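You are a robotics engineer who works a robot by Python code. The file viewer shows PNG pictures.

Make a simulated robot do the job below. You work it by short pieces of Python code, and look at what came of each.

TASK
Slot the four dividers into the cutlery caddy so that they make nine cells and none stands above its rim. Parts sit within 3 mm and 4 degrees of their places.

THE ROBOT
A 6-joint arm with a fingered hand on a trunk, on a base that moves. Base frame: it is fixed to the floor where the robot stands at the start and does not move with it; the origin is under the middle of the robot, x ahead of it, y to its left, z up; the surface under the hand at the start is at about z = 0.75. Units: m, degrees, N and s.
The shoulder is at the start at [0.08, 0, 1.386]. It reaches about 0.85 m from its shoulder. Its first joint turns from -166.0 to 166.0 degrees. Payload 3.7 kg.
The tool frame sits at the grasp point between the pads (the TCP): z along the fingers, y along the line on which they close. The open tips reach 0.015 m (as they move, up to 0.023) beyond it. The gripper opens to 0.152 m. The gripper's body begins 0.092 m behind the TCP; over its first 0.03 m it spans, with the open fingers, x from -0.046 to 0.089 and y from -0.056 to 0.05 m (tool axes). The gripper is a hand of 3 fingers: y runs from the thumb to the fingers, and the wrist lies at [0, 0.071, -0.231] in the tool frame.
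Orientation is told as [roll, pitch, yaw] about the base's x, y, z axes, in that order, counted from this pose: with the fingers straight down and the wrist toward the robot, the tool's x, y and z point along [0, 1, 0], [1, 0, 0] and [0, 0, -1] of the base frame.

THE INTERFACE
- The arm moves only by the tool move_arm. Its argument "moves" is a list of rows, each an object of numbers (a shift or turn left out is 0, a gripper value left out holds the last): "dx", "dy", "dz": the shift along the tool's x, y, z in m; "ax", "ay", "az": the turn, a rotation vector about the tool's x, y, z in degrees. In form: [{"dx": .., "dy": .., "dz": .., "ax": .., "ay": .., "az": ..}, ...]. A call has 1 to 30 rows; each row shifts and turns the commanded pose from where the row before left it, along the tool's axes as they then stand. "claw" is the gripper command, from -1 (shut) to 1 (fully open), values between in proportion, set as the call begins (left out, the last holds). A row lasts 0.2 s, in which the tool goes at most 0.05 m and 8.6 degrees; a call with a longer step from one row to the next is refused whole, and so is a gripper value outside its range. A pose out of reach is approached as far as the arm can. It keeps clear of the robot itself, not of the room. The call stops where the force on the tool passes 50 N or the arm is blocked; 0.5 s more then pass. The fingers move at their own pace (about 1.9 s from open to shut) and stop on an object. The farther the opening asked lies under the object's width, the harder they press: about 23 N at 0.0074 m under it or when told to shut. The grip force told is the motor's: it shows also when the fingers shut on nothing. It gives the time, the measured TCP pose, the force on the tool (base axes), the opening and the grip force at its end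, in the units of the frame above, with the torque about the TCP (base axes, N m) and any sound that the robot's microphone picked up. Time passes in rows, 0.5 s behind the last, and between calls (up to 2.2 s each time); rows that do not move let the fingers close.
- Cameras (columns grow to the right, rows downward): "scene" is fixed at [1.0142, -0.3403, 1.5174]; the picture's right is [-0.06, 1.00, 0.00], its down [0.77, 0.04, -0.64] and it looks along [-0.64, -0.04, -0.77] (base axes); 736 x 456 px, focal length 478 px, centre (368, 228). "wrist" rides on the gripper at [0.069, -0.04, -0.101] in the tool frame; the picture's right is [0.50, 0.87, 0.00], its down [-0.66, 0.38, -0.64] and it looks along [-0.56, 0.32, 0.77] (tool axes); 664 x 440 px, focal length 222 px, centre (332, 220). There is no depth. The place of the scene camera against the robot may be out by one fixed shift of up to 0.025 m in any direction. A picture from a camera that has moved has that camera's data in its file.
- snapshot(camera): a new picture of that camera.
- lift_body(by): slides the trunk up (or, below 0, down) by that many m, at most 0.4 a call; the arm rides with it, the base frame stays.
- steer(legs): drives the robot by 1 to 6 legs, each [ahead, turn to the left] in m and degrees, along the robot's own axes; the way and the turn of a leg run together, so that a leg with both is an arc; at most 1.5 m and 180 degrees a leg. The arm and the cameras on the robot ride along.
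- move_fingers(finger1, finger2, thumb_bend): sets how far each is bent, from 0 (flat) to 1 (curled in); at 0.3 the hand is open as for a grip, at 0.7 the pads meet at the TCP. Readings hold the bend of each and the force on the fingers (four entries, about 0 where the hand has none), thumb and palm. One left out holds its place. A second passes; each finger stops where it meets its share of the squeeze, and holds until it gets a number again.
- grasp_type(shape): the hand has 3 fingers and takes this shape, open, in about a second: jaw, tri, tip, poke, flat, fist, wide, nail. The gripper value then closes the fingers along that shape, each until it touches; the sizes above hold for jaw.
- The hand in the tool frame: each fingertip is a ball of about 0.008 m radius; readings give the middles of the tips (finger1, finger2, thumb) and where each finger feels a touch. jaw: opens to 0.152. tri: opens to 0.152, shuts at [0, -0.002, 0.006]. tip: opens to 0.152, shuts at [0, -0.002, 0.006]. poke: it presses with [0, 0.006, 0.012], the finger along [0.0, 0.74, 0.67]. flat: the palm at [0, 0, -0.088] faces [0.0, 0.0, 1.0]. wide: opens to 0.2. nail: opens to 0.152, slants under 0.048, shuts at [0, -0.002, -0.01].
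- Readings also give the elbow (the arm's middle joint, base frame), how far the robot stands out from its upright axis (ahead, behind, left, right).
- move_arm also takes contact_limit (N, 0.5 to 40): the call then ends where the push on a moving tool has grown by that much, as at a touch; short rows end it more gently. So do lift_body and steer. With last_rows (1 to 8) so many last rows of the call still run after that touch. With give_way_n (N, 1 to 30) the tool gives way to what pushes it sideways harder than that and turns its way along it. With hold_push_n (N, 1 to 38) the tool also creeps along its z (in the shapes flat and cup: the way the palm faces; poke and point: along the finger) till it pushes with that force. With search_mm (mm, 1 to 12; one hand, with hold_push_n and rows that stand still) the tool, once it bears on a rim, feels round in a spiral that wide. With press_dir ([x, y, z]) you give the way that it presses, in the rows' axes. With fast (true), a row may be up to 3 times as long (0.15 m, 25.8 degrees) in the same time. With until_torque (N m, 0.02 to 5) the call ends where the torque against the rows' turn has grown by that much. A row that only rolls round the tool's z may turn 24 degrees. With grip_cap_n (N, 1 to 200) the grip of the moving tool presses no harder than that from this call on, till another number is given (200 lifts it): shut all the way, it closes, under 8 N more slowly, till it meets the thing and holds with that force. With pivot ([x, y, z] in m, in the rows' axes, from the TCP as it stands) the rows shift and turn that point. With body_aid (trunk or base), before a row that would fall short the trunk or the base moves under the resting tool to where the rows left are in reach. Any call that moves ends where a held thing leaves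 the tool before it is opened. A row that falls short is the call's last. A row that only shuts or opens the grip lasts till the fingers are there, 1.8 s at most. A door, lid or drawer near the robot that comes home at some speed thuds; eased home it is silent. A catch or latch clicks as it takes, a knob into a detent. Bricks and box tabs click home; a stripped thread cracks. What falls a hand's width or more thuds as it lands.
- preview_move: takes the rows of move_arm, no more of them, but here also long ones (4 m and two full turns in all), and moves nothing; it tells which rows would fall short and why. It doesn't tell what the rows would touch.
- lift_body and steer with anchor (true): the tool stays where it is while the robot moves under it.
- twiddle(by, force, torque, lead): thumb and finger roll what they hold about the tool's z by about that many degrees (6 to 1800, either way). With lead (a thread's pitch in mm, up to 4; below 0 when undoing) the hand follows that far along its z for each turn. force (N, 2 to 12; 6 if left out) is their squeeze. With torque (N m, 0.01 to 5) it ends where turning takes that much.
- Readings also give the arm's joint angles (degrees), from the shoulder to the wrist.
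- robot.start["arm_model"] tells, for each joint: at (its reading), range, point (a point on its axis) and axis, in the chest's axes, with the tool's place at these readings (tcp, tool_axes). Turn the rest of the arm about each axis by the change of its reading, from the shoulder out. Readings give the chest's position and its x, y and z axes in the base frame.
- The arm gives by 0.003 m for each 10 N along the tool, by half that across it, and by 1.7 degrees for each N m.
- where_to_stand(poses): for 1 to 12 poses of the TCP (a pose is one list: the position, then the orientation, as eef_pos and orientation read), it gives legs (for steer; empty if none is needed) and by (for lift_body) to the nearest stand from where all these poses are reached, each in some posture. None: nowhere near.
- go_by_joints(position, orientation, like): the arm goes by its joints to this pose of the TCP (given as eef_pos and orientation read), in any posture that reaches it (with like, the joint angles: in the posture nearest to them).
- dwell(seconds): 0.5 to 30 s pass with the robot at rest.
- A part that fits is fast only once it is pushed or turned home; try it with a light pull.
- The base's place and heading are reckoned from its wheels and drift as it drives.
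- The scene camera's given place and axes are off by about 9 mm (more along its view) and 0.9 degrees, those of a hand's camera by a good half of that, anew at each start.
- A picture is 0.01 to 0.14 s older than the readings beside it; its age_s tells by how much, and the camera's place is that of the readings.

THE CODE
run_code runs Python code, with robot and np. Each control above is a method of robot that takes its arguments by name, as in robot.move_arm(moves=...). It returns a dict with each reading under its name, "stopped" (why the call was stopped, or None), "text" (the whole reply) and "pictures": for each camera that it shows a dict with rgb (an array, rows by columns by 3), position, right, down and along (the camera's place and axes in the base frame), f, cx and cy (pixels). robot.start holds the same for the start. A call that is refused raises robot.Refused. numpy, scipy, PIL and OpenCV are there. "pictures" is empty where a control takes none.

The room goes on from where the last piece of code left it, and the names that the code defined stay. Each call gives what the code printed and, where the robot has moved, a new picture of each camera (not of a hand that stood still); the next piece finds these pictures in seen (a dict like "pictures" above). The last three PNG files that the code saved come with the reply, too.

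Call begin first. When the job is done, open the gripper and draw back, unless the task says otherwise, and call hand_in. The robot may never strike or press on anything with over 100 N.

Request:
begin()

```text
The code runs in /workdir/runs/start0.
time_s: 0.0
eef_pos: [0.3439, -0.4915, 1.045]
orientation: [0.0, 0.0, -0.1]
contact_force: [-0.4, 0.1, -0.3]
wrist_torque: [-0.01, 0.01, 0.0]
gripper_width: 0.152
grasp_force: 0.0
shape: jaw
bend: [0.3, 0.3, 0.3]
finger forces: [0.0, 0.0, 0.1, 0.0, 0.0, 0.0]
fingertips: [[0.0726, 0.042, 0.0062], [-0.0725, 0.0413, 0.0055], [0.0, -0.0838, 0.0055]]
joint angles: [55.7, 68.6, 0.0, 25.0, -35.6, -114.2, -64.6]
elbow: [0.2644, -0.272, 1.2946]
trunk travel left (down, up): [-0.746, 0.094]
robot x, y, heading: [-0.002, 0.0008, 0.1]
stands out: [0.475, 0.268, 0.304, 0.576]
chest position: [-0.0005, 0.0007, 1.3857]
chest axes: [[1.0, 0.0, 0.0], [0.0, 1.0, 0.0002], [0.0, -0.0002, 1.0]]
at 0 s; pictures: scene, wrist
```

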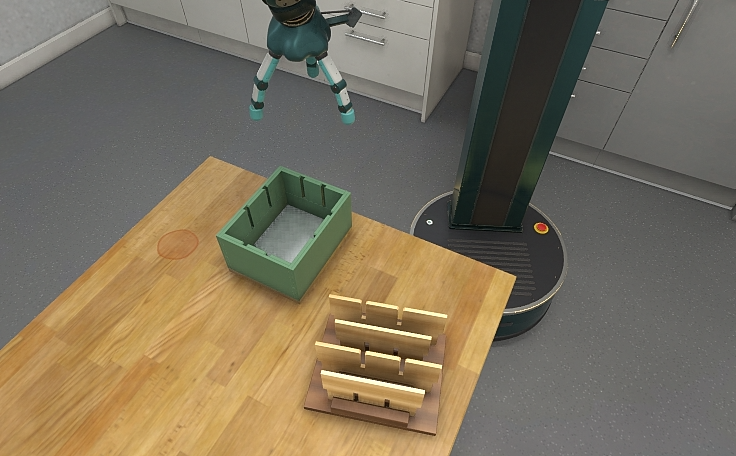

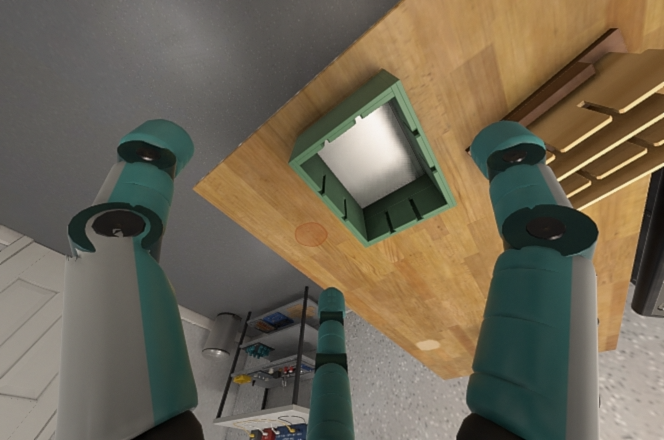

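```python
from PIL import Image
import cv2, json
print(robot.start.keys())
for k,v in robot.start['pictures'].items():
    print(k,{a:b for a,b in v.items() if a!='rgb'})
print(robot.start['arm_model'])
def crop(pic,box,s,name):
    im=Image.fromarray(pic['rgb'] if isinstance(pic,dict) else pic).crop(box)
    im=im.resize((im.width*s,im.height*s),Image.BICUBIC); im.save(name)
P=robot.start['pictures']
crop(P['scene'],(290,280,470,445),6,'a.png')
crop(P['scene'],(200,150,370,310),6,'b.png')
crop(P['wrist'],(270,0,664,270),3,'c.png')
```

```text
dict_keys(['stopped', 'text', 'time_s', 'eef_pos', 'orientation', 'contact_force', 'wrist_torque', 'gripper_width', 'grasp_force', 'shape', 'bend', 'finger forces', 'fingertips', 'joint angles', 'elbow', 'trunk travel left (down, up)', 'robot x, y, heading', 'stands out', 'chest position', 'chest axes', 'pictures', 'arm_model'])
scene {'position': array([ 1.0142, -0.3403,  1.5174]), 'right': array([-0.0586,  0.9983,  0.    ]), 'down': array([ 0.7659,  0.045 , -0.6413]), 'along': array([-0.6402, -0.0376, -0.7673]), 'f': 477.7, 'cx': 368.0, 'cy': 228.0, 'age_s': 0.029}
wrist {'position': array([ 0.3047, -0.4219,  1.1451]), 'right': array([8.667e-01, 4.989e-01, 6.000e-04]), 'down': array([ 0.3818, -0.6641,  0.6429]), 'along': array([ 0.3211, -0.5568, -0.766 ]), 'f': 222.2, 'cx': 332.0, 'cy': 220.0, 'age_s': 0.022}
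{'at': [55.67, 68.65, 0.0, 24.95, -35.58, -114.19, -64.62], 'range': [[-164.0, 164.0], [-66.0, 124.0], [0.0, 0.0], [2.0, 147.0], [-164.0, 164.0], [-115.0, 55.0], [-172.0, 172.0]], 'point': [[0.08, 0.0003, 0.0983], [0.08, 0.0003, 0.0001], [0.1338, -0.0785, -0.0372], [0.2664, -0.2728, -0.0915], [0.3148, -0.3437, -0.1212], [0.415, -0.4903, -0.11], [0.37, -0.4903, -0.1637]], 'axis': [[0.0, -0.0002, -1.0], [-0.8258, -0.5639, 0.0001], [0.0, 0.0, 0.0], [-0.8258, -0.5639, 0.0001], [0.5628, -0.8242, 0.0629], [-0.6923, -0.4284, 0.5808], [-0.6427, -0.0001, -0.7661]], 'slides': [False, False, False, False, False, False, False], 'tcp': [0.3443, -0.4904, -0.3406], 'tool_axes': [[0.0002, 1.0, -0.0003], [1.0, -0.0002, 0.0001], [0.0001, -0.0003, -1.0]]}
at 0 s; pictures: a.png, b.png, c.png
```

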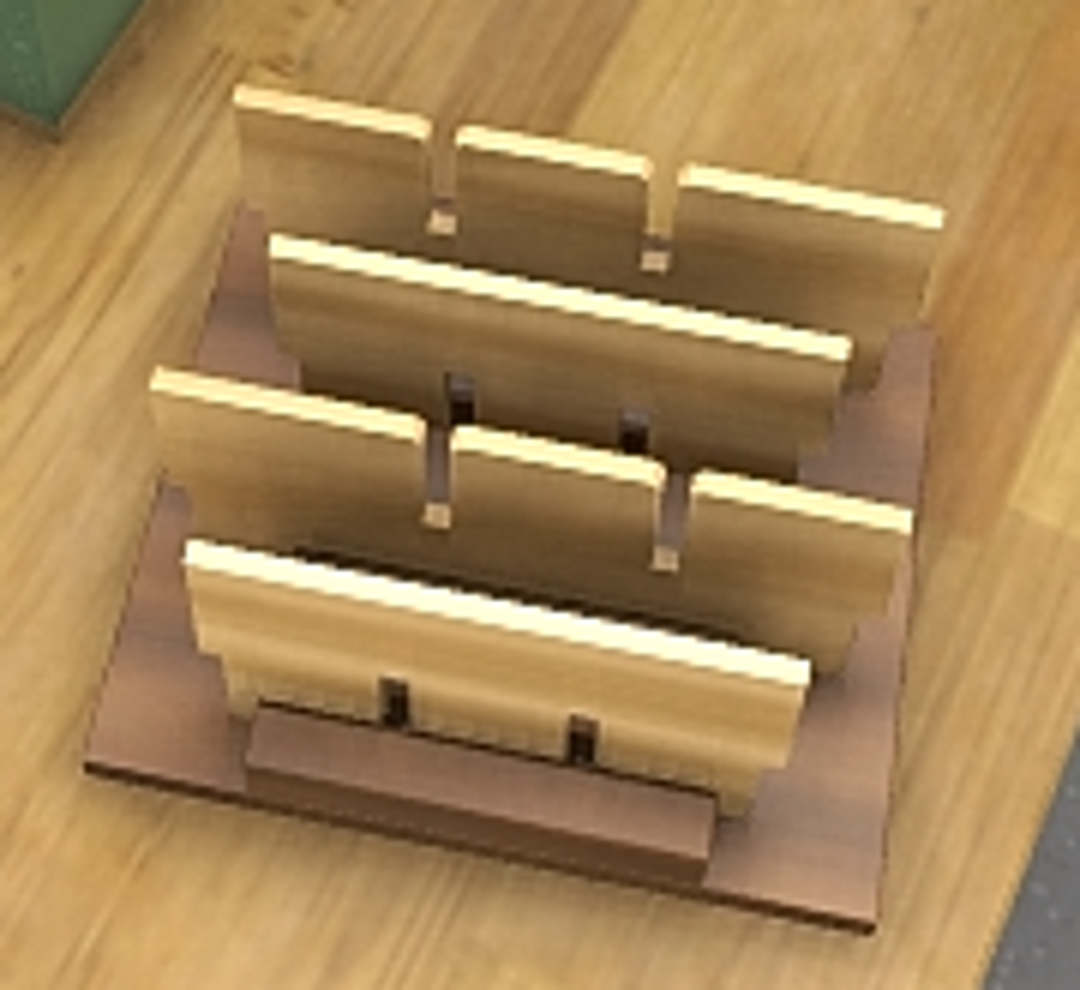

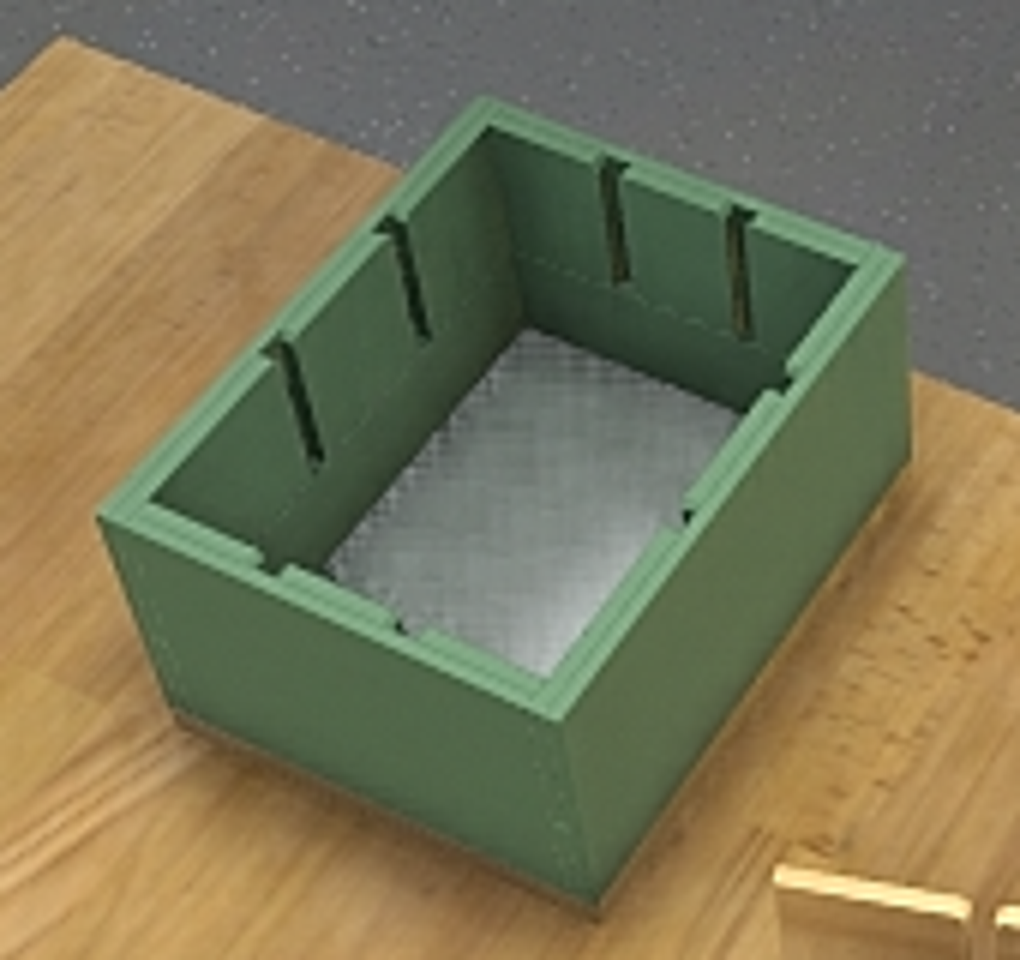

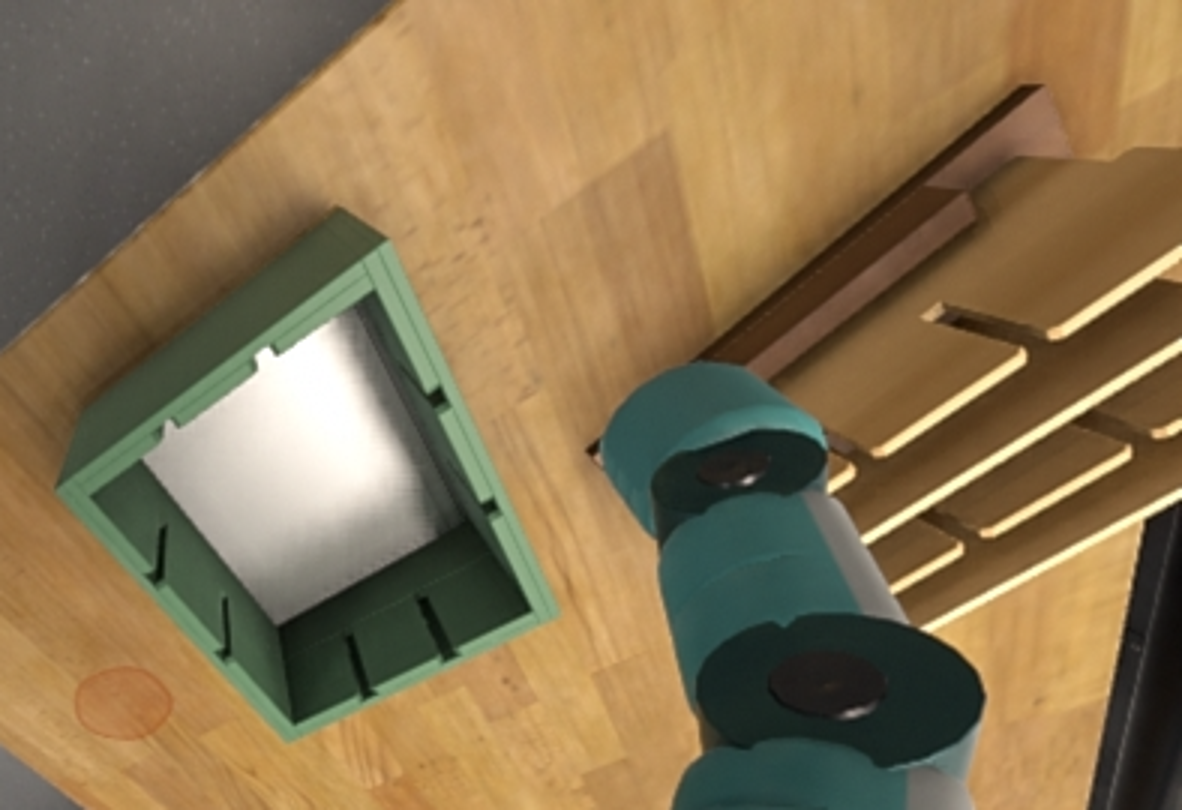

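```python
from scipy.spatial.transform import Rotation as Rot
np.set_printoptions(precision=4,suppress=True,linewidth=150)
def ray(p,u,v):
    d=p['along']+p['right']*(u-p['cx'])/p['f']+p['down']*(v-p['cy'])/p['f']
    return np.array(p['position']),d/np.linalg.norm(d)
def onz(p,u,v,z):
    o,d=ray(p,u,v); return o+d*(z-o[2])/d[2]
def proj(p,X):
    X=np.asarray(X)-p['position']; z=X@p['along']
    return np.stack([p['cx']+p['f']*(X@p['right'])/z,p['cy']+p['f']*(X@p['down'])/z],-1)
def tri(obs):
    A=np.zeros((3,3));b=np.zeros(3)
    for p,u,v in obs:
        o,d=ray(p,u,v);M=np.eye(3)-np.outer(d,d);A+=M;b+=M@o
    X=np.linalg.solve(A,b)
    return X,[np.round(proj(p,X)-[u,v],1) for p,u,v in obs]
S0=P['scene'];W0=P['wrist']
for s,w in [((280.8,165.8),(289,162.7)),((351.3,192.8),(399.3,80.7)),((293.7,270),(455.3,205)),((216.3,236.2),(366.7,247.3)),((211,156),(193,189)),((178,244),(311,234)),((352,227),(383,69))]:
    print(tri([(S0,*s),(W0,*w)]))
for z in (0.83,0.84):
  for a,b in [((236,93),(943,215)),((272,243),(850,347)),((153,377),(912,518)),((187,550),(808,670))]:
    A=onz(S0,290+a[0]/6,280+a[1]/6,z);B=onz(S0,290+b[0]/6,280+b[1]/6,z)
    print(z,A,B,(A+B)/2,np.linalg.norm(A-B),np.degrees(np.arctan2(*(B-A)[[1,0]])))
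print([onz(S0,*q,0.75) for q in [(211,156),(516,276),(449,455),(0,350)]])
```

```text
(array([ 0.3214, -0.5587,  0.8706]), [array([-2.2, -1.1]), array([ 2. , -3.1])])
(array([ 0.3864, -0.4141,  0.8661]), [array([-2.8,  0.1]), array([ 3. , -5.3])])
(array([ 0.5688, -0.4957,  0.8685]), [array([-3.8, -0.8]), array([ 3. , -3.4])])
(array([ 0.5052, -0.6399,  0.8702]), [array([-2.6, -1.5]), array([ 1.7, -2.3])])
(array([ 0.1849, -0.7616,  0.7655]), [array([-1.1, -1.1]), array([ 1.3, -1.3])])
(array([ 0.4444, -0.7598,  0.7603]), [array([-1.5, -1. ]), array([ 0.9, -1.2])])
(array([ 0.3865, -0.4146,  0.7655]), [array([-2.2,  0.1]), array([ 1.8, -3.5])])
0.83 [ 0.5918 -0.4301  0.83  ] [ 0.6189 -0.2346  0.83  ] [ 0.6053 -0.3323  0.83  ] 0.19734864922557252 82.10203335677149
0.83 [ 0.638  -0.4152  0.83  ] [ 0.6596 -0.2608  0.83  ] [ 0.6488 -0.338   0.83  ] 0.15591540437206688 82.04676300295773
0.83 [ 0.6788 -0.4421  0.83  ] [ 0.7059 -0.2465  0.83  ] [ 0.6923 -0.3443  0.83  ] 0.197515471675364 82.11746252105188
0.83 [ 0.7249 -0.4276  0.83  ] [ 0.7462 -0.2733  0.83  ] [ 0.7356 -0.3504  0.83  ] 0.15579464120259617 82.1197755911528
0.84 [ 0.5979 -0.4288  0.84  ] [ 0.6246 -0.2361  0.84  ] [ 0.6113 -0.3325  0.84  ] 0.19447770582688803 82.10203335677149
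0.84 [ 0.6435 -0.4141  0.84  ] [ 0.6647 -0.262   0.84  ] [ 0.6541 -0.338   0.84  ] 0.15364721402624104 82.04676300295772
0.84 [ 0.6836 -0.4406  0.84  ] [ 0.7103 -0.2478  0.84  ] [ 0.697  -0.3442  0.84  ] 0.1946421014153209 82.1174625210519
0.84 [ 0.7291 -0.4263  0.84  ] [ 0.7501 -0.2742  0.84  ] [ 0.7396 -0.3503  0.84  ] 0.15352820766749878 82.1197755911528
[array([ 0.1716, -0.7665,  0.75  ]), array([ 0.4778, -0.0855,  0.75  ]), array([ 0.8093, -0.2307,  0.75  ]), array([ 0.685 , -0.9957,  0.75  ])]
at 0 s; pictures: none, as the robot has not moved
```

```python
from scipy.optimize import least_squares
AM=robot.start['arm_model']
R0=np.array([[0,1,0],[1,0,0],[0,0,-1.]]).T
def Rori(o): return Rot.from_euler('xyz',o,degrees=True).as_matrix()@R0
def oriR(R): return Rot.from_matrix(R@R0.T).as_euler('xyz',degrees=True)
idx=[0,1,3,4,5,6]
at=np.array(AM['at']);rng=np.array(AM['range']);pt=np.array(AM['point']);ax=np.array(AM['axis'])
def fk(q):
    p=np.array(AM['tcp']);R=np.array(AM['tool_axes']).T
    for k in range(5,-1,-1):
        j=idx[k];a=ax[j]/np.linalg.norm(ax[j])
        Rj=Rot.from_rotvec(a*np.radians(q[k]-at[j])).as_matrix()
        p=pt[j]+Rj@(p-pt[j]);R=Rj@R
    return p,R
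def ik(p,R,q0):
    def f(q):
        a,B=fk(q);return np.r_[(a-p)*1000,Rot.from_matrix(B@R.T).as_rotvec()*200]
    lo,hi=rng[idx,0],rng[idx,1]
    r=least_squares(f,np.clip(q0,lo+.1,hi-.1),bounds=(lo,hi),max_nfev=60)
    return r.x,np.linalg.norm(r.fun)
def ikw(p,o,base=(0,0,0),zc=1.3857,q0=None):
    Rb=Rot.from_euler('z',base[2],degrees=True).as_matrix()
    return ik(Rb.T@(np.array(p)-[base[0],base[1],zc]),Rb.T@Rori(o),at[idx] if q0 is None else q0)
for yaw in range(-180,180,30):
    q,e=ikw([0.445,-0.527,0.87],[0,0,yaw]);print(yaw,q.round(0),round(e,1))
poses=[[0.6,-0.33,0.83,0,0,-8],[0.735,-0.35,0.83,0,0,-8],[0.735,-0.35,0.98,0,0,-8],[0.445,-0.527,0.86,0,0,66],[0.445,-0.527,0.86,0,0,-114],[0.445,-0.527,0.86,0,0,-24],[0.445,-0.527,0.98,0,0,66],[0.445,-0.527,0.98,0,0,-114]]
print(robot.where_to_stand(poses=poses))
```

```text
-180 [ 60.  57.  13.  45. -49.  95.] 43.9
-150 [ 61.  58.  13.  43. -65.  72.] 64.4
-120 [ 60.  59.  13.  34. -78.  50.] 84.2
-90 [ 58.  60.  13.  20. -88.  28.] 98.7
-60 [ 56.  60.  13.   3. -92.   4.] 105.0
-30 [ 53.  60.  13. -15. -90. -21.] 101.7
0 [ 51.  59.  13. -30. -82. -44.] 89.4
30 [ 50.  58.  13. -40. -69. -65.] 70.9
60 [ 50.  57.  13. -45. -54. -88.] 50.0
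90 [  52.   57.   13.  -39.  -37. -117.] 32.3
120 [  55.   56.   13.   -7.  -26. -169.] 23.8
150 [  50.   59.    2.  -22.  -14. -172.] 74.7
{'stopped': None, 'text': 'legs: None\nby: None', 'legs': None, 'by': None, 'pictures': {}}
at 0 s; pictures: scene, wrist
```

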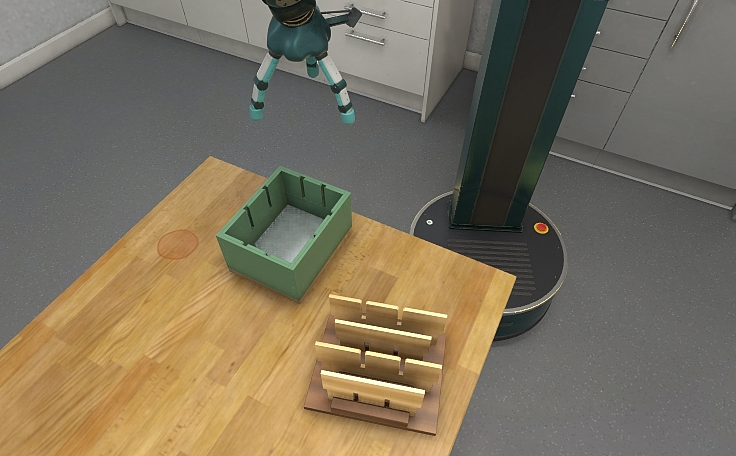

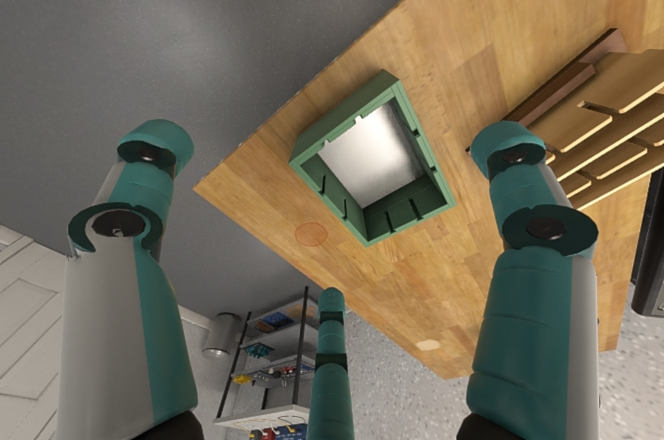

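```python
import time
def Rax(a,deg):
    t=np.radians(deg);K=np.array([[0,-a[2],a[1]],[a[2],0,-a[0]],[-a[1],a[0],0]]);return np.eye(3)+np.sin(t)*K+(1-np.cos(t))*K@K
axn=[ax[j]/np.linalg.norm(ax[j]) for j in idx]
def fk(q):
    p=np.array(AM['tcp']);R=np.array(AM['tool_axes']).T
    for k in range(5,-1,-1):
        j=idx[k];Rj=Rax(axn[k],q[k]-at[j]);p=pt[j]+Rj@(p-pt[j]);R=Rj@R
    return p,R
t=time.time()
for dz in (0.5,):
 for d in (0.35,0.45,0.55,0.62):
  print('d',d,'dz',dz)
  for yaw in range(-180,180,20):
    out=[]
    for q0 in ([0,60,60,0,-80,-yaw],[0,60,60,150*np.sign(yaw+.1),40,0]):
        q,e=ik(np.array([0.08+d,0,-dz]),Rori([0,0,yaw]),np.array(q0,float))
        out.append(str(q.round(0)) if e<1 else '-')
    print('  ',yaw,*out)
print(time.time()-t)
print([onz(S0,*q,z) for q,z in [((450,228),0.2),((522,232),0.2),((567,255),0.2),((411,232),0.2),((490,190),0.2)]])
```

```text
d 0.35 dz 0.5
   -180 - -
   -160 [  5.  -1. 114.  16. -77. 157.] -
   -140 [  9.   2. 111.  29. -85. 136.] -
   -120 [ 11.   5. 107.  38. -96. 118.] -
   -100 [  12.    9.  102.   42. -107.  103.] -
   -80 - -
   -60 - -
   -40 - -
   -20 - -
   0 - -
   20 - -
   40 - -
   60 - -
   80 - -
   100 [ -12.    9.  102.  -42. -107. -103.] -
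   120 [ -11.    5.  107.  -38.  -96. -119.] -
   140 [  -9.    2.  112.  -29.  -85. -136.] -
   160 [  -5.   -1.  114.  -16.  -77. -157.] -
d 0.45 dz 0.5
   -180 - -
   -160 [  4.  16.  93.  16. -72. 156.] -
   -140 [  7.  18.  89.  28. -79. 135.] -
   -120 [  8.  21.  84.  37. -89. 116.] -
   -100 [  9.  26.  77.  41. -99.  99.] -
   -80 [   9.   31.   68.   40. -109.   81.] -
   -60 - -
   -40 - -
   -20 - -
   0 - -
   20 - -
   40 - -
   60 - -
   80 [  -9.   31.   69.  -40. -109.  -82.] -
   100 [ -9.  26.  77. -41. -99. -99.] -
   120 [  -8.   21.   84.  -37.  -89. -116.] -
   140 [  -7.   18.   89.  -28.  -79. -135.] -
   160 [  -4.   16.   93.  -16.  -72. -156.] -
d 0.55 dz 0.5
   -180 - -
   -160 [  3.  34.  62.  17. -60. 153.] -
   -140 [  5.  37.  56.  30. -66. 129.] -
   -120 [  7.  43.  45.  38. -74. 107.] -
   -100 [  7.  54.  22.  41. -78.  83.] -
   -80 - -
   -60 - -
   -40 - -
   -20 - -
   0 - -
   20 - -
   40 - -
   60 - -
   80 - -
   100 [ -7.  54.  22. -41. -78. -83.] -
   120 [  -7.   43.   45.  -38.  -74. -107.] -
   140 [  -5.   37.   56.  -30.  -66. -129.] -
   160 [  -3.   34.   62.  -17.  -60. -153.] -
d 0.62 dz 0.5
   -180 - -
   -160 - -
   -140 - -
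   -120 - -
   -100 - -
   -80 - -
   -60 - -
   -40 - -
   -20 - -
   0 - -
   20 - -
   40 - -
   60 - -
   80 - -
   100 - -
   120 - -
   140 - -
   160 - -
5.68522572517395
[array([-0.1022, -0.1106,  0.2   ]), array([-0.0986,  0.145 ,  0.2   ]), array([-0.0044,  0.284 ,  0.2   ]), array([-0.0754, -0.2506,  0.2   ]), array([-0.3028,  0.0529,  0.2   ])]
at 0 s; pictures: none, as the robot has not moved
```

```python
# analytic-like feasibility through a table over (d, dz, relyaw)
def feas(d,dz,rel):
    rel=(rel+180)%360-180
    q,e=ik(np.array([0.08+d,0,-dz]),Rori([0,0,rel]),np.array([0,30,60,-30*np.sign(rel),-80,-rel],float))
    return q if e<0.5 else None
for dz in (0.36,0.45,0.55,0.62,0.65):
  for d in (0.3,0.36,0.42,0.48,0.52,0.56,0.60):
    ok=[r for r in list(range(0,171,10))+[174] if feas(d,dz,r) is not None]
    print(dz,d,(ok[0],ok[-1]) if ok else None)
z=0.835
for pts in [[(236,93),(431,126),(457,133),(650,167),(679,173),(943,215)],[(153,377),(425,428),(454,434),(663,471),(693,479),(912,518)]]:
    X=np.array([onz(S0,290+a/6,280+b/6,z) for a,b in pts]);print(np.linalg.norm(X-X[0],axis=1))
z=0.868
for pts in [[(98,517),(270,345),(383,222),(485,95)],[(562,720),(688,520),(785,385),(908,257)],[(485,95),(612,155),(738,207),(908,257)],[(98,517),(272,570),(405,628),(562,720)]]:
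    X=np.array([onz(S0,200+a/6,150+b/6,z) for a,b in pts]);e=(X[-1]-X[0]);e/=np.linalg.norm(e);print((X-X[0])@e)
```

```text
0.36 0.3 (150, 160)
0.36 0.36 (130, 160)
0.36 0.42 (120, 160)
0.36 0.48 (100, 170)
0.36 0.52 (90, 170)
0.36 0.56 (70, 170)
0.36 0.6 (100, 170)
0.45 0.3 (110, 170)
0.45 0.36 (100, 170)
0.45 0.42 (90, 170)
0.45 0.48 (80, 170)
0.45 0.52 (60, 170)
0.45 0.56 (90, 170)
0.45 0.6 (130, 174)
0.55 0.3 (80, 174)
0.55 0.36 (70, 174)
0.55 0.42 (60, 174)
0.55 0.48 (70, 174)
0.55 0.52 (100, 174)
0.55 0.56 (140, 174)
0.55 0.6 None
0.62 0.3 (50, 174)
0.62 0.36 (0, 174)
0.62 0.42 (60, 174)
0.62 0.48 (110, 174)
0.62 0.52 (150, 174)
0.62 0.56 None
0.62 0.6 None
0.65 0.3 (10, 174)
0.65 0.36 (0, 174)
0.65 0.42 (80, 174)
0.65 0.48 (130, 174)
0.65 0.52 None
0.65 0.56 None
0.65 0.6 None
[0.     0.0552 0.0627 0.1163 0.1244 0.1959]
[0.     0.0718 0.0794 0.1332 0.1409 0.1961]
[0.     0.078  0.1374 0.2017]
[0.     0.0763 0.1347 0.199 ]
[0.     0.0527 0.1014 0.1602]
[0.     0.0569 0.1028 0.1593]
at 0 s; pictures: none, as the robot has not moved
```

```python
last=robot.start
def upd(r):
    global last
    if 'eef_pos' in r: last=r
    return r
def pose(r=None):
    r=r or last
    return np.array(r['eef_pos'],float),Rori(r['orientation'])
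def brief(r=None):
    r=r or last
    print('p',np.array(r['eef_pos']),'o',r['orientation'],'F',r['contact_force'],'T',r['wrist_torque'],'w',r['gripper_width'],'g',r['grasp_force'],'q',r['joint angles'],'stop',r['stopped'])
def rows_to(p1,R1,p0=None,R0_=None,step=0.03,ang=6,n=None):
    if p0 is None: p0,R0_=pose()
    rv=Rot.from_matrix(R0_.T@R1).as_rotvec()
    if n is None: n=max(1,int(np.ceil(max(np.linalg.norm(p1-p0)/step,np.degrees(np.linalg.norm(rv))/ang))))
    rows=[];R=R0_
    for i in range(n):
        d=R.T@((p1-p0)/n);a=np.degrees(rv/n)
        rows.append(dict(dx=float(d[0]),dy=float(d[1]),dz=float(d[2]),ax=float(a[0]),ay=float(a[1]),az=float(a[2])))
        R=R@Rot.from_rotvec(rv/n).as_matrix()
    return rows
def goto(p,o,step=0.03,ang=6,check=True,**kw):
    R=Rori(o) if np.ndim(o)==1 else o
    rows=rows_to(np.array(p,float),R,step=step,ang=ang)
    for i in range(0,len(rows),30):
        if check:
            pv=robot.preview_move(moves=rows[i:i+30])
            globals()['PV']=pv
            if 'short' in pv['text'] and 'no row' not in pv['text'].lower(): print('PREVIEW',pv['text']); return None
        r=upd(robot.move_arm(moves=rows[i:i+30],**kw))
        if r['stopped']: print('STOP',r['stopped']);break
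    return r
r=upd(robot.lift_body(by=0.06));brief()
print(robot.preview_move(moves=rows_to(np.array([0.24,-0.30,1.02]),Rori([0,0,50]))))
```

```text
p [ 0.3439 -0.4894  1.1036] o [0.0, 0.0, -0.1] F [-0.1, 0.8, 0.3] T [0.01, 0.0, -0.01] w 0.152 g 0.1 q [55.7, 68.6, 0.0, 25.4, -35.7, -114.5, -64.9] stop None
{'stopped': None, 'text': 'would fall short: row 1, 2, 3, 4, 5, 6, 7, 8, 9 (row 1: joint 5 at its end (1 is at the shoulder); short by 0.023 m and 5.0 degrees; another posture of the arm reaches the last pose; with body_aid the robot looks for a place from which the rows are in reach)\nfingertips at the last pose, as now bent (base frame): [[0.211, -0.222, 1.015], [0.323, -0.316, 1.015], [0.186, -0.366, 1.015]]', 'would fall short': 'row 1, 2, 3, 4, 5, 6, 7, 8, 9 (row 1: joint 5 at its end (1 is at the shoulder); short by 0.023 m and 5.0 degrees; another posture of the arm reaches the last pose; with body_aid the robot looks for a place from which the rows are in reach)', 'fingertips at the last pose, as now bent (base frame)': [[0.211, -0.222, 1.015], [0.323, -0.316, 1.015], [0.186, -0.366, 1.015]], 'pictures': {}}
at 1 s; pictures: scene, wrist
```

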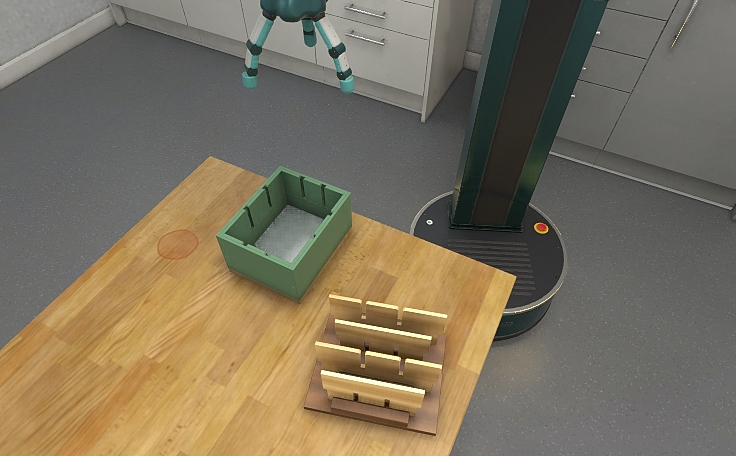

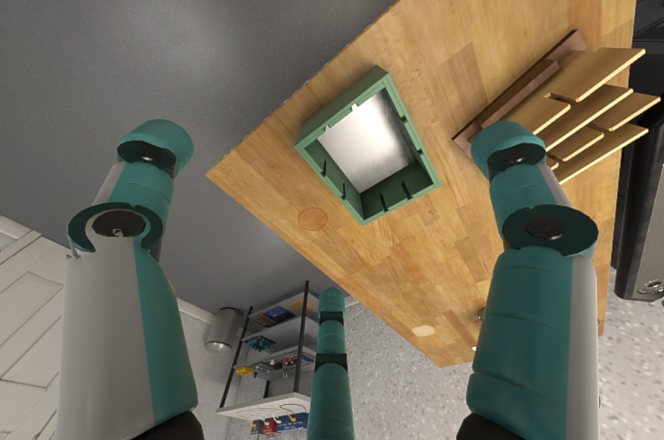

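```python
def goto(p,o,step=0.03,ang=6,check=True,**kw):
    R=Rori(o) if np.ndim(o)==1 else o
    rows=rows_to(np.array(p,float),R,step=step,ang=ang)
    for i in range(0,len(rows),30):
        if check:
            pv=robot.preview_move(moves=rows[i:i+30])
            globals()['PV']=pv
            wf=pv.get('would fall short')
            if wf and str(wf).startswith('row'): raise RuntimeError('PREVIEW '+pv['text'])
        r=upd(robot.move_arm(moves=rows[i:i+30],**kw))
        if r['stopped']: print('STOP',r['stopped']);break
    return r
goto([0.335,-0.475,1.06],[0,0,45]);brief();print(PV['text']);print(last['text'])
V1=last['pictures']
goto([0.21,-0.33,1.0],[0,0,50]);brief()
```

```text
p [ 0.3348 -0.4758  1.0616] o [0.1, 0.1, 45.1] F [0.8, 0.2, 0.3] T [-0.01, 0.02, 0.01] w 0.152 g 0.0 q [54.4, 45.5, 0.0, 66.0, -40.2, -100.6, -111.1] stop None
every row is in reach
fingertips at the last pose, as now bent (base frame): [[0.314, -0.395, 1.056], [0.417, -0.498, 1.056], [0.276, -0.536, 1.056]]
time_s: 3.4
eef_pos: [0.3348, -0.4758, 1.0616]
orientation: [0.1, 0.1, 45.1]
contact_force: [0.8, 0.2, 0.3]
wrist_torque: [-0.01, 0.02, 0.01]
gripper_width: 0.152
grasp_force: 0.0
shape: jaw
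bend: [0.3, 0.3, 0.3]
finger forces: [0.0, 0.1, 0.0, 0.1, 0.0, 0.1]
fingertips: [[0.0726, 0.042, 0.0062], [-0.0725, 0.0413, 0.0055], [0.0, -0.0838, 0.0055]]
joint angles: [54.4, 45.5, 0.0, 66.0, -40.2, -100.6, -111.1]
elbow: [0.2349, -0.2187, 1.2284]
joints allow a turn about the tool's z of: [50.0, -60.0]
trunk travel left (down, up): [-0.806, 0.034]
robot x, y, heading: [-0.002, 0.0008, 0.1]
stands out: [0.446, 0.268, 0.304, 0.549]
chest position: [0.0008, 0.0, 1.4436]
chest axes: [[1.0, 0.0, 0.0], [0.0, 1.0, 0.0], [0.0, 0.0, 1.0]]
p [ 0.2093 -0.3306  0.9995] o [0.0, 0.1, 50.0] F [0.0, 0.4, -0.3] T [0.01, 0.04, -0.02] w 0.152 g 0.0 q [57.7, 9.5, 0.0, 114.6, -39.4, -105.5, -125.1] stop None
at 5 s; pictures: scene, wrist
```

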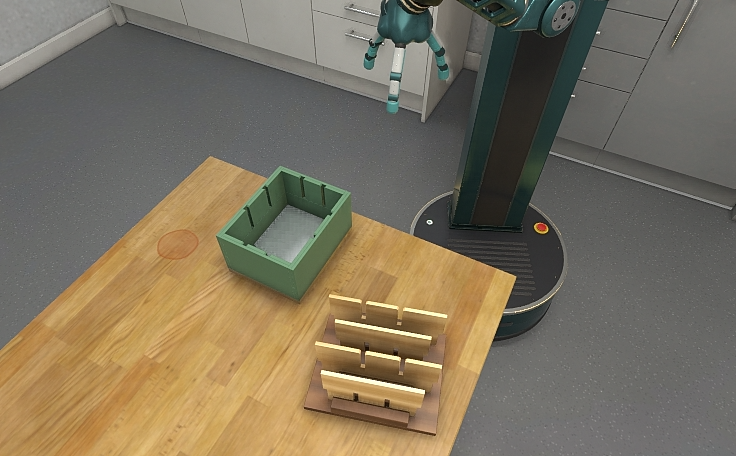

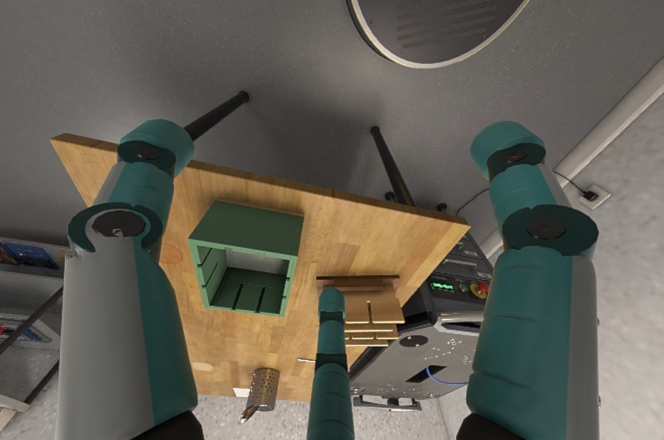

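```python
V2=seen
W=seen['wrist']
print({k:v for k,v in W.items() if k!='rgb'})
C1=np.array([0.470,-0.085]);uT=np.array([0.911,-0.412]);vT=np.array([-0.412,-0.911])
def tuv(X): return np.array([(X[:2]-C1)@uT,(X[:2]-C1)@vT])
for q,z in [((243,96),0),((375,130),0),((50,138),0.76),((471,226),0.76),((442,207),0),((389,195),0)]:
    X=onz(W,*q,z);print(q,X,tuv(X))
for z in (0.15,0.2,0.25):
    X=np.array([onz(W,*q,z) for q in [(352,8),(370,42),(400,65),(440,68),(480,50),(512,22)]]);print(z,np.linalg.norm(X[:,:2],axis=1))
crop(W,(150,60,500,400),3,'a.png')
```

```text
{'position': array([ 0.1327, -0.3166,  1.1005]), 'right': array([0.1732, 0.9849, 0.0003]), 'down': array([ 0.7532, -0.1326,  0.6443]), 'along': array([ 0.6346, -0.1113, -0.7647]), 'f': 222.2, 'cx': 332.0, 'cy': 220.0, 'age_s': 0.031}
(243, 96) [ 0.2745 -0.7392  0.    ] [0.0915 0.6765]
(375, 130) [ 0.5223 -0.1739  0.    ] [0.0842 0.0594]
(50, 138) [ 0.1792 -0.7622  0.76  ] [0.014  0.7367]
(471, 226) [ 0.4806 -0.0882  0.76  ] [ 0.0109 -0.0015]
(442, 207) [1.0604 0.2102 0.    ] [ 0.4162 -0.5122]
(389, 195) [ 0.914  -0.1112  0.    ] [ 0.4152 -0.1591]
0.15 [0.2595 0.2642 0.2766 0.2966 0.315  0.3279]
0.2 [0.2639 0.2674 0.2747 0.2859 0.2957 0.3025]
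0.25 [0.2683 0.2707 0.2734 0.2764 0.2777 0.2781]
at 5 s; pictures: a.png
```

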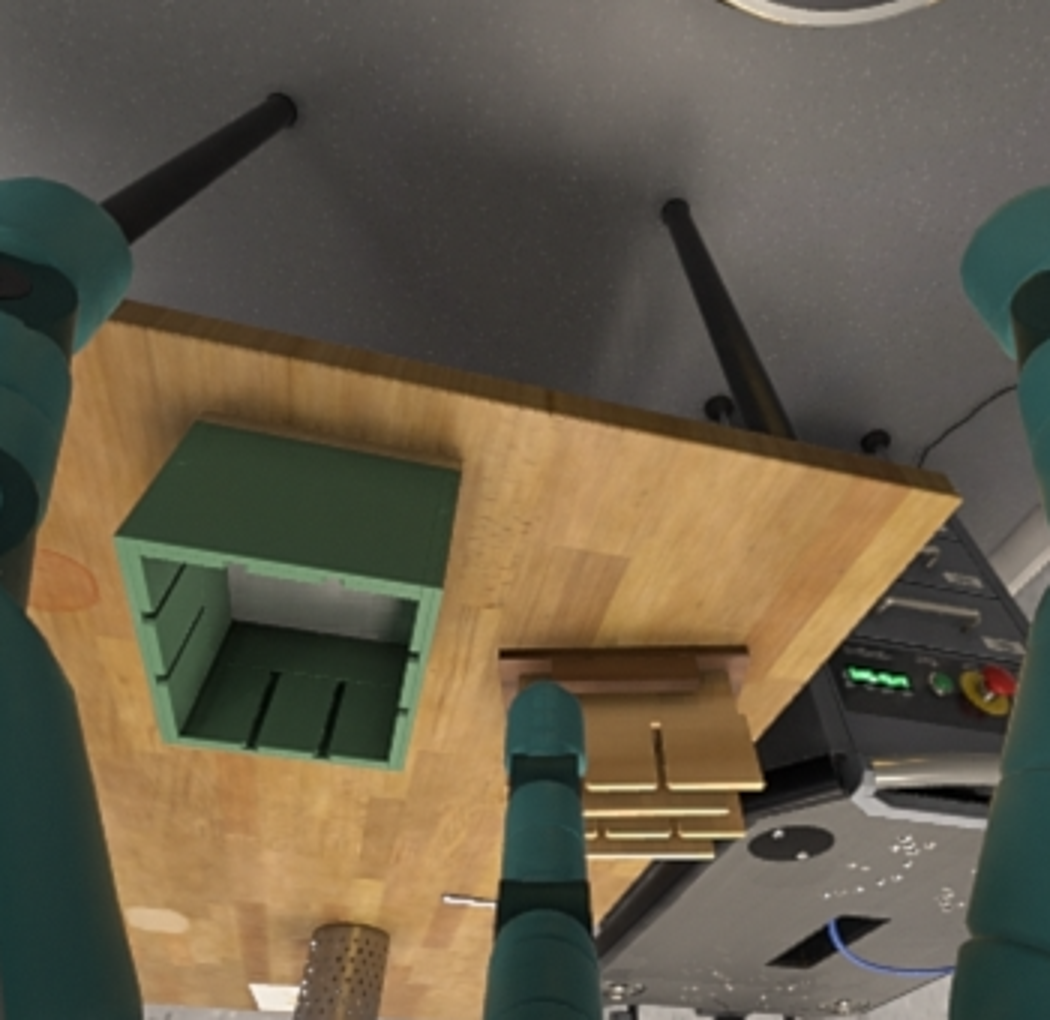

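```python
for q in [(213,353),(240,345),(305,290),(305,330),(20,235),(170,305)]:
    print('floor',q,onz(W0,*q,0))
for q in [(423,122),(250,72),(550,156),(125,20),(0,88)]: print('floorS',q,onz(S0,*q,0))
def txy(u,v): return C1+u*uT+v*vT
cad=np.array([0.445,-0.527]);print('cad',tuv(cad))
divs={'L1':(0.613,-0.333),'S1':(0.656,-0.338),'L2':(0.699,-0.344),'S2':(0.742,-0.350)}
def chk(base,p,yaw,zc):
    sh=np.array(base[:2])+0.08*np.array([np.cos(np.radians(base[2])),np.sin(np.radians(base[2]))])
    d=np.array(p[:2])-sh;rad=np.degrees(np.arctan2(d[1],d[0]));rel=(yaw-rad+180)%360-180
    q=feas(np.linalg.norm(d),zc-p[2],rel)
    return 'd %.3f bearing %.0f rel %.0f'%(np.linalg.norm(d),rad-base[2],rel),None if q is None else q.round(0)
for name,(u,v) in {'A':(-0.215,0.48),'B':(-0.215,0.27),'B2':(-0.215,0.35)}.items():
    b=(*txy(u,v),66);print(name,np.round(b,3))
    for k,xy in divs.items():
        for z in (0.84,0.96): print('  ',k,z,*chk(b,(*xy,z),172,1.40))
    for yaw in (66,-114,156):
        for z in (0.855,0.96): print('   cad',yaw,z,*chk(b,(*cad,z),yaw,1.47))
```

```text
floor (213, 353) [ 0.5612 -4.0882  0.    ]
floor (240, 345) [ 0.8058 -3.6399  0.    ]
floor (305, 290) [ 0.9876 -2.1016  0.    ]
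floor (305, 330) [ 1.3398 -2.8414  0.    ]
floor (20, 235) [-1.0725 -2.483   0.    ]
floor (170, 305) [-0.0577 -3.006   0.    ]
floorS (423, 122) [-0.9691 -0.1768  0.    ]
floorS (250, 72) [-1.3681 -1.1533  0.    ]
floorS (550, 156) [-0.746   0.4199  0.    ]
floorS (125, 20) [-1.9203 -2.0969  0.    ]
floorS (0, 88) [-1.1322 -2.4876  0.    ]
cad [0.1593 0.413 ]
A [ 0.076 -0.434 66.   ]
   L1 0.84 d 0.505 bearing -63 rel 169 [  -2.   25.   66.  -11.  -51. -163.]
   L1 0.96 d 0.505 bearing -63 rel 169 [  -2.   27.   89.   -8.  -76. -168.]
   S1 0.84 d 0.548 bearing -64 rel 170 [  -1.   35.   48.  -11.  -44. -163.]
   S1 0.96 d 0.548 bearing -64 rel 170 [  -1.   34.   75.   -8.  -70. -168.]
   L2 0.84 d 0.590 bearing -64 rel 170 None
   L2 0.96 d 0.590 bearing -64 rel 170 [  -1.   43.   59.   -8.  -62. -168.]
   S2 0.84 d 0.633 bearing -65 rel 171 None
   S2 0.96 d 0.633 bearing -65 rel 171 [  -1.   57.   30.   -9.  -47. -166.]
   cad 66 0.855 d 0.375 bearing -92 rel 92 [-11.  15.  69. -39. -90. -79.]
   cad 66 0.96 d 0.375 bearing -92 rel 92 [ -11.   14.   93.  -42. -108.  -95.]
   cad -114 0.855 d 0.375 bearing -92 rel -88 [ 11.  16.  67.  39. -93.  76.]
   cad -114 0.96 d 0.375 bearing -92 rel -88 [  11.   15.   91.   42. -111.   91.]
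   cad 156 0.855 d 0.375 bearing -92 rel -178 None
   cad 156 0.96 d 0.375 bearing -92 rel -178 None
B [ 0.163 -0.242 66.   ]
   L1 0.84 d 0.449 bearing -87 rel -167 [  3.  14.  82.  12. -58. 161.]
   L1 0.96 d 0.449 bearing -87 rel -167 [  3.  18. 103.  10. -82. 166.]
   S1 0.84 d 0.490 bearing -86 rel -168 [  2.  22.  70.  11. -53. 162.]
   S1 0.96 d 0.490 bearing -86 rel -168 [  2.  24.  93.   9. -78. 167.]
   L2 0.84 d 0.533 bearing -85 rel -169 [  2.  31.  55.  11. -47. 162.]
   L2 0.96 d 0.533 bearing -85 rel -169 [  2.  31.  80.   9. -72. 167.]
   S2 0.84 d 0.576 bearing -84 rel -170 [  1.  46.  25.  14. -33. 159.]
   S2 0.96 d 0.576 bearing -84 rel -170 [  1.  39.  65.   8. -65. 167.]
   cad 66 0.855 d 0.436 bearing -121 rel 121 [  -9.   20.   60.  -40.  -69. -102.]
   cad 66 0.96 d 0.436 bearing -121 rel 121 [  -9.   19.   86.  -36.  -88. -117.]
   cad -114 0.855 d 0.436 bearing -121 rel -59 None
   cad -114 0.96 d 0.436 bearing -121 rel -59 None
   cad 156 0.855 d 0.436 bearing -121 rel -149 [  6.  15.  69.  29. -53. 132.]
   cad 156 0.96 d 0.436 bearing -121 rel -149 [  6.  14.  93.  24. -74. 144.]
B2 [ 0.13  -0.315 66.   ]
   L1 0.84 d 0.460 bearing -77 rel -177 None
   L1 0.96 d 0.460 bearing -77 rel -177 None
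   S1 0.84 d 0.503 bearing -77 rel -177 None
   S1 0.96 d 0.503 bearing -77 rel -177 None
   L2 0.84 d 0.546 bearing -77 rel -177 None
   L2 0.96 d 0.546 bearing -77 rel -177 None
   S2 0.84 d 0.589 bearing -77 rel -177 None
   S2 0.96 d 0.589 bearing -77 rel -177 None
   cad 66 0.855 d 0.401 bearing -111 rel 111 [-10.  16.  68. -40. -78. -94.]
   cad 66 0.96 d 0.401 bearing -111 rel 111 [ -10.   15.   92.  -39.  -96. -109.]
   cad -114 0.855 d 0.401 bearing -111 rel -69 [  9.  27.  49.  34. -97.  58.]
   cad -114 0.96 d 0.401 bearing -111 rel -69 None
   cad 156 0.855 d 0.401 bearing -111 rel -159 [  4.   7.  80.  21. -51. 146.]
   cad 156 0.96 d 0.401 bearing -111 rel -159 [  4.   7. 102.  17. -73. 155.]
at 5 s; pictures: none, as the robot has not moved
```

```python
upd(robot.move_arm(moves=rows_to(np.array([0.2093,-0.3306,1.02]),Rori([0,0,62]))));brief()
r=upd(robot.steer(legs=[[0,-80.0],[0.44,0]]));brief();print(r['robot x, y, heading'],r['stands out'])
```

```text
p [ 0.2105 -0.3302  1.0212] o [0.0, 0.0, 61.9] F [0.6, 0.0, 0.1] T [0.02, 0.0, -0.04] w 0.152 g 0.1 q [58.6, 9.3, 0.0, 120.1, -34.7, -103.6, -136.8] stop None
p [-0.2595 -0.6749  1.0188] o [0.2, -0.1, -21.8] F [-0.6, -0.5, -0.1] T [-0.02, 0.02, -0.01] w 0.152 g 0.0 q [58.6, 9.3, 0.0, 119.9, -34.7, -103.5, -136.6] stop None
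[0.0462, -0.4271, -83.4] [0.305, 0.268, 0.304, 0.417]
at 13 s; pictures: scene, wrist
```

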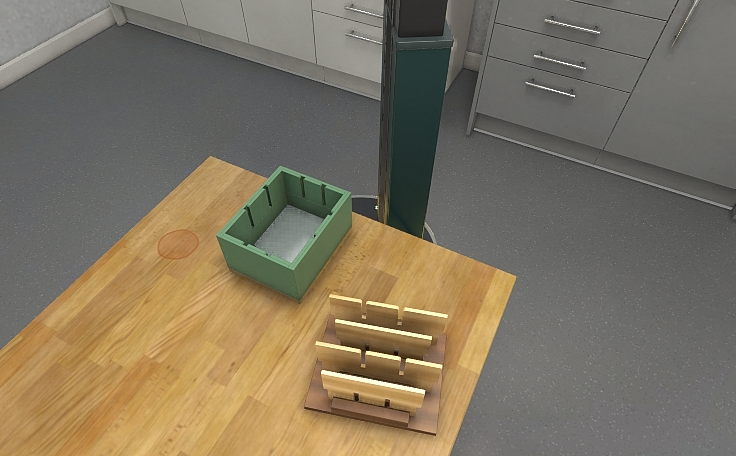

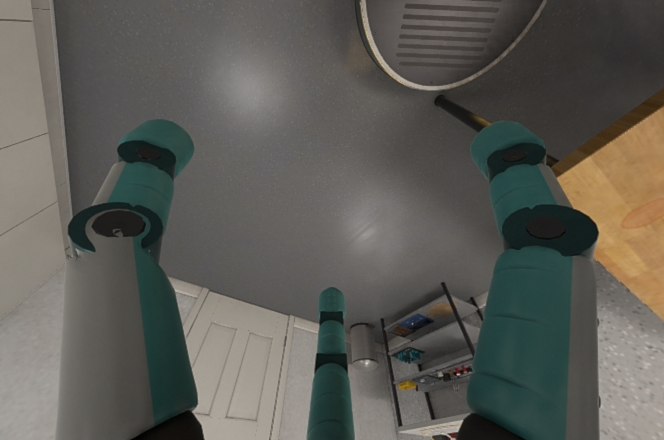

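```python
r=upd(robot.steer(legs=[[0,59],[0.025,0]]));print(r['robot x, y, heading'],r['stopped'])
h=r['robot x, y, heading'][2]
r=upd(robot.steer(legs=[[0,(64-h)*0.97]]));brief();print(r['robot x, y, heading'],tuv(np.array(r['robot x, y, heading'])))
```

```text
[0.0673, -0.434, -22.1] None
p [ 0.4587 -0.3896  1.0217] o [-0.1, 0.0, 126.1] F [0.1, 0.4, -0.2] T [0.01, -0.01, -0.01] w 0.152 g 0.1 q [58.4, 9.3, 0.0, 119.9, -34.8, -103.6, -136.5] stop None
[0.0722, -0.4392, 64.2] [-0.2165  0.4866]
at 21 s; pictures: scene, wrist
```

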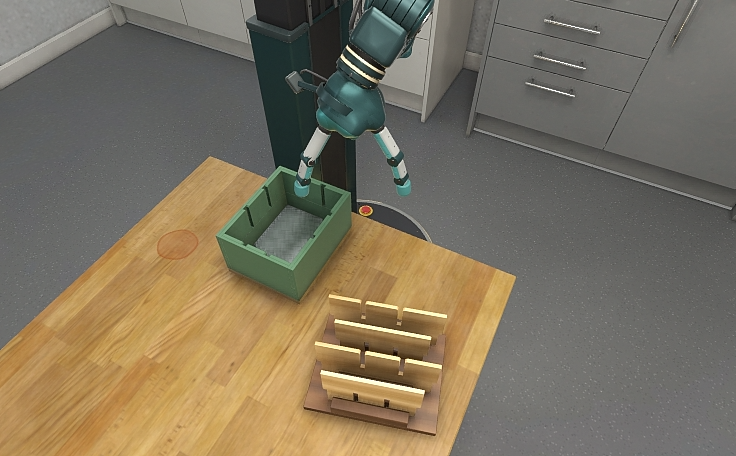

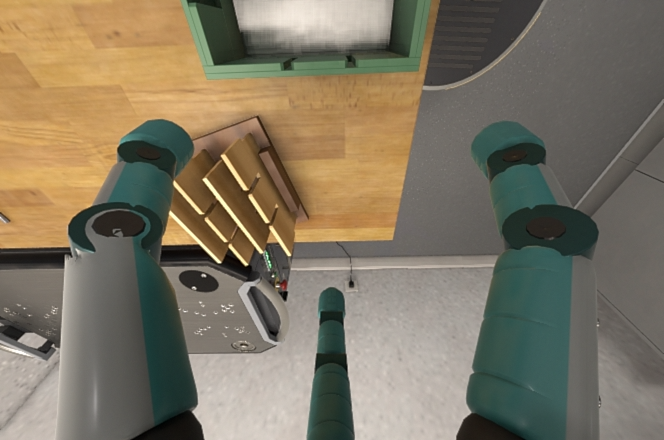

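```python
views={}
def snap(name,scene=False):
    r=robot.snapshot(camera='wrist');pic=dict(r['pictures']['wrist'])
    if 'eef_pos' in r: upd(r)
    pic['p'],pic['R']=pose();views[name]=pic
    Image.fromarray(pic['rgb']).save(name+'.png')
    return pic
def mosaic(names,fn,cols=2):
    ims=[views[n]['rgb'] for n in names]
    while len(ims)%cols: ims.append(np.zeros_like(ims[0]))
    Image.fromarray(np.vstack([np.hstack(ims[i:i+cols]) for i in range(0,len(ims),cols)])).save(fn)
for i,(p,o) in enumerate([((0.445,-0.527,0.95),(0,0,126)),((0.445,-0.527,0.94),(0,0,96)),((0.445,-0.527,0.94),(0,0,66)),((0.47,-0.56,0.98),(0,0,140))]):
    goto(p,o);robot.dwell(seconds=0.5);snap('c%d'%i);brief()
print(robot.snapshot(camera='wrist').keys())
mosaic(['c0','c1','c2','c3'],'a.png')
```

```text
p [ 0.4441 -0.5276  0.9469] o [0.0, -0.1, 125.9] F [0.5, 0.0, 0.2] T [-0.03, -0.02, 0.0] w 0.152 g 0.0 q [83.7, 4.8, 0.0, 108.5, -21.7, -79.7, -148.1] stop None
p [ 0.4464 -0.5265  0.9419] o [0.0, 0.3, 95.9] F [-0.9, 0.2, -0.1] T [0.0, 0.02, -0.02] w 0.152 g 0.0 q [79.4, 9.2, 0.0, 101.5, -37.2, -93.0, -119.0] stop None
p [ 0.4441 -0.5275  0.9403] o [-0.1, 0.0, 66.2] F [0.2, 0.6, -0.3] T [-0.01, 0.01, 0.01] w 0.152 g 0.0 q [79.0, 14.8, 0.0, 93.2, -42.3, -109.4, -95.1] stop None
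p [ 0.4701 -0.561   0.9795] o [0.4, -0.3, 139.9] F [0.9, 0.0, 0.8] T [-0.03, 0.0, -0.02] w 0.152 g 0.1 q [89.7, 11.3, 0.0, 107.3, -9.6, -80.0, -167.3] stop None
dict_keys(['stopped', 'text', 'taken', 'pictures'])
at 30 s; pictures: scene, wrist, c2.png, c3.png, a.png
```

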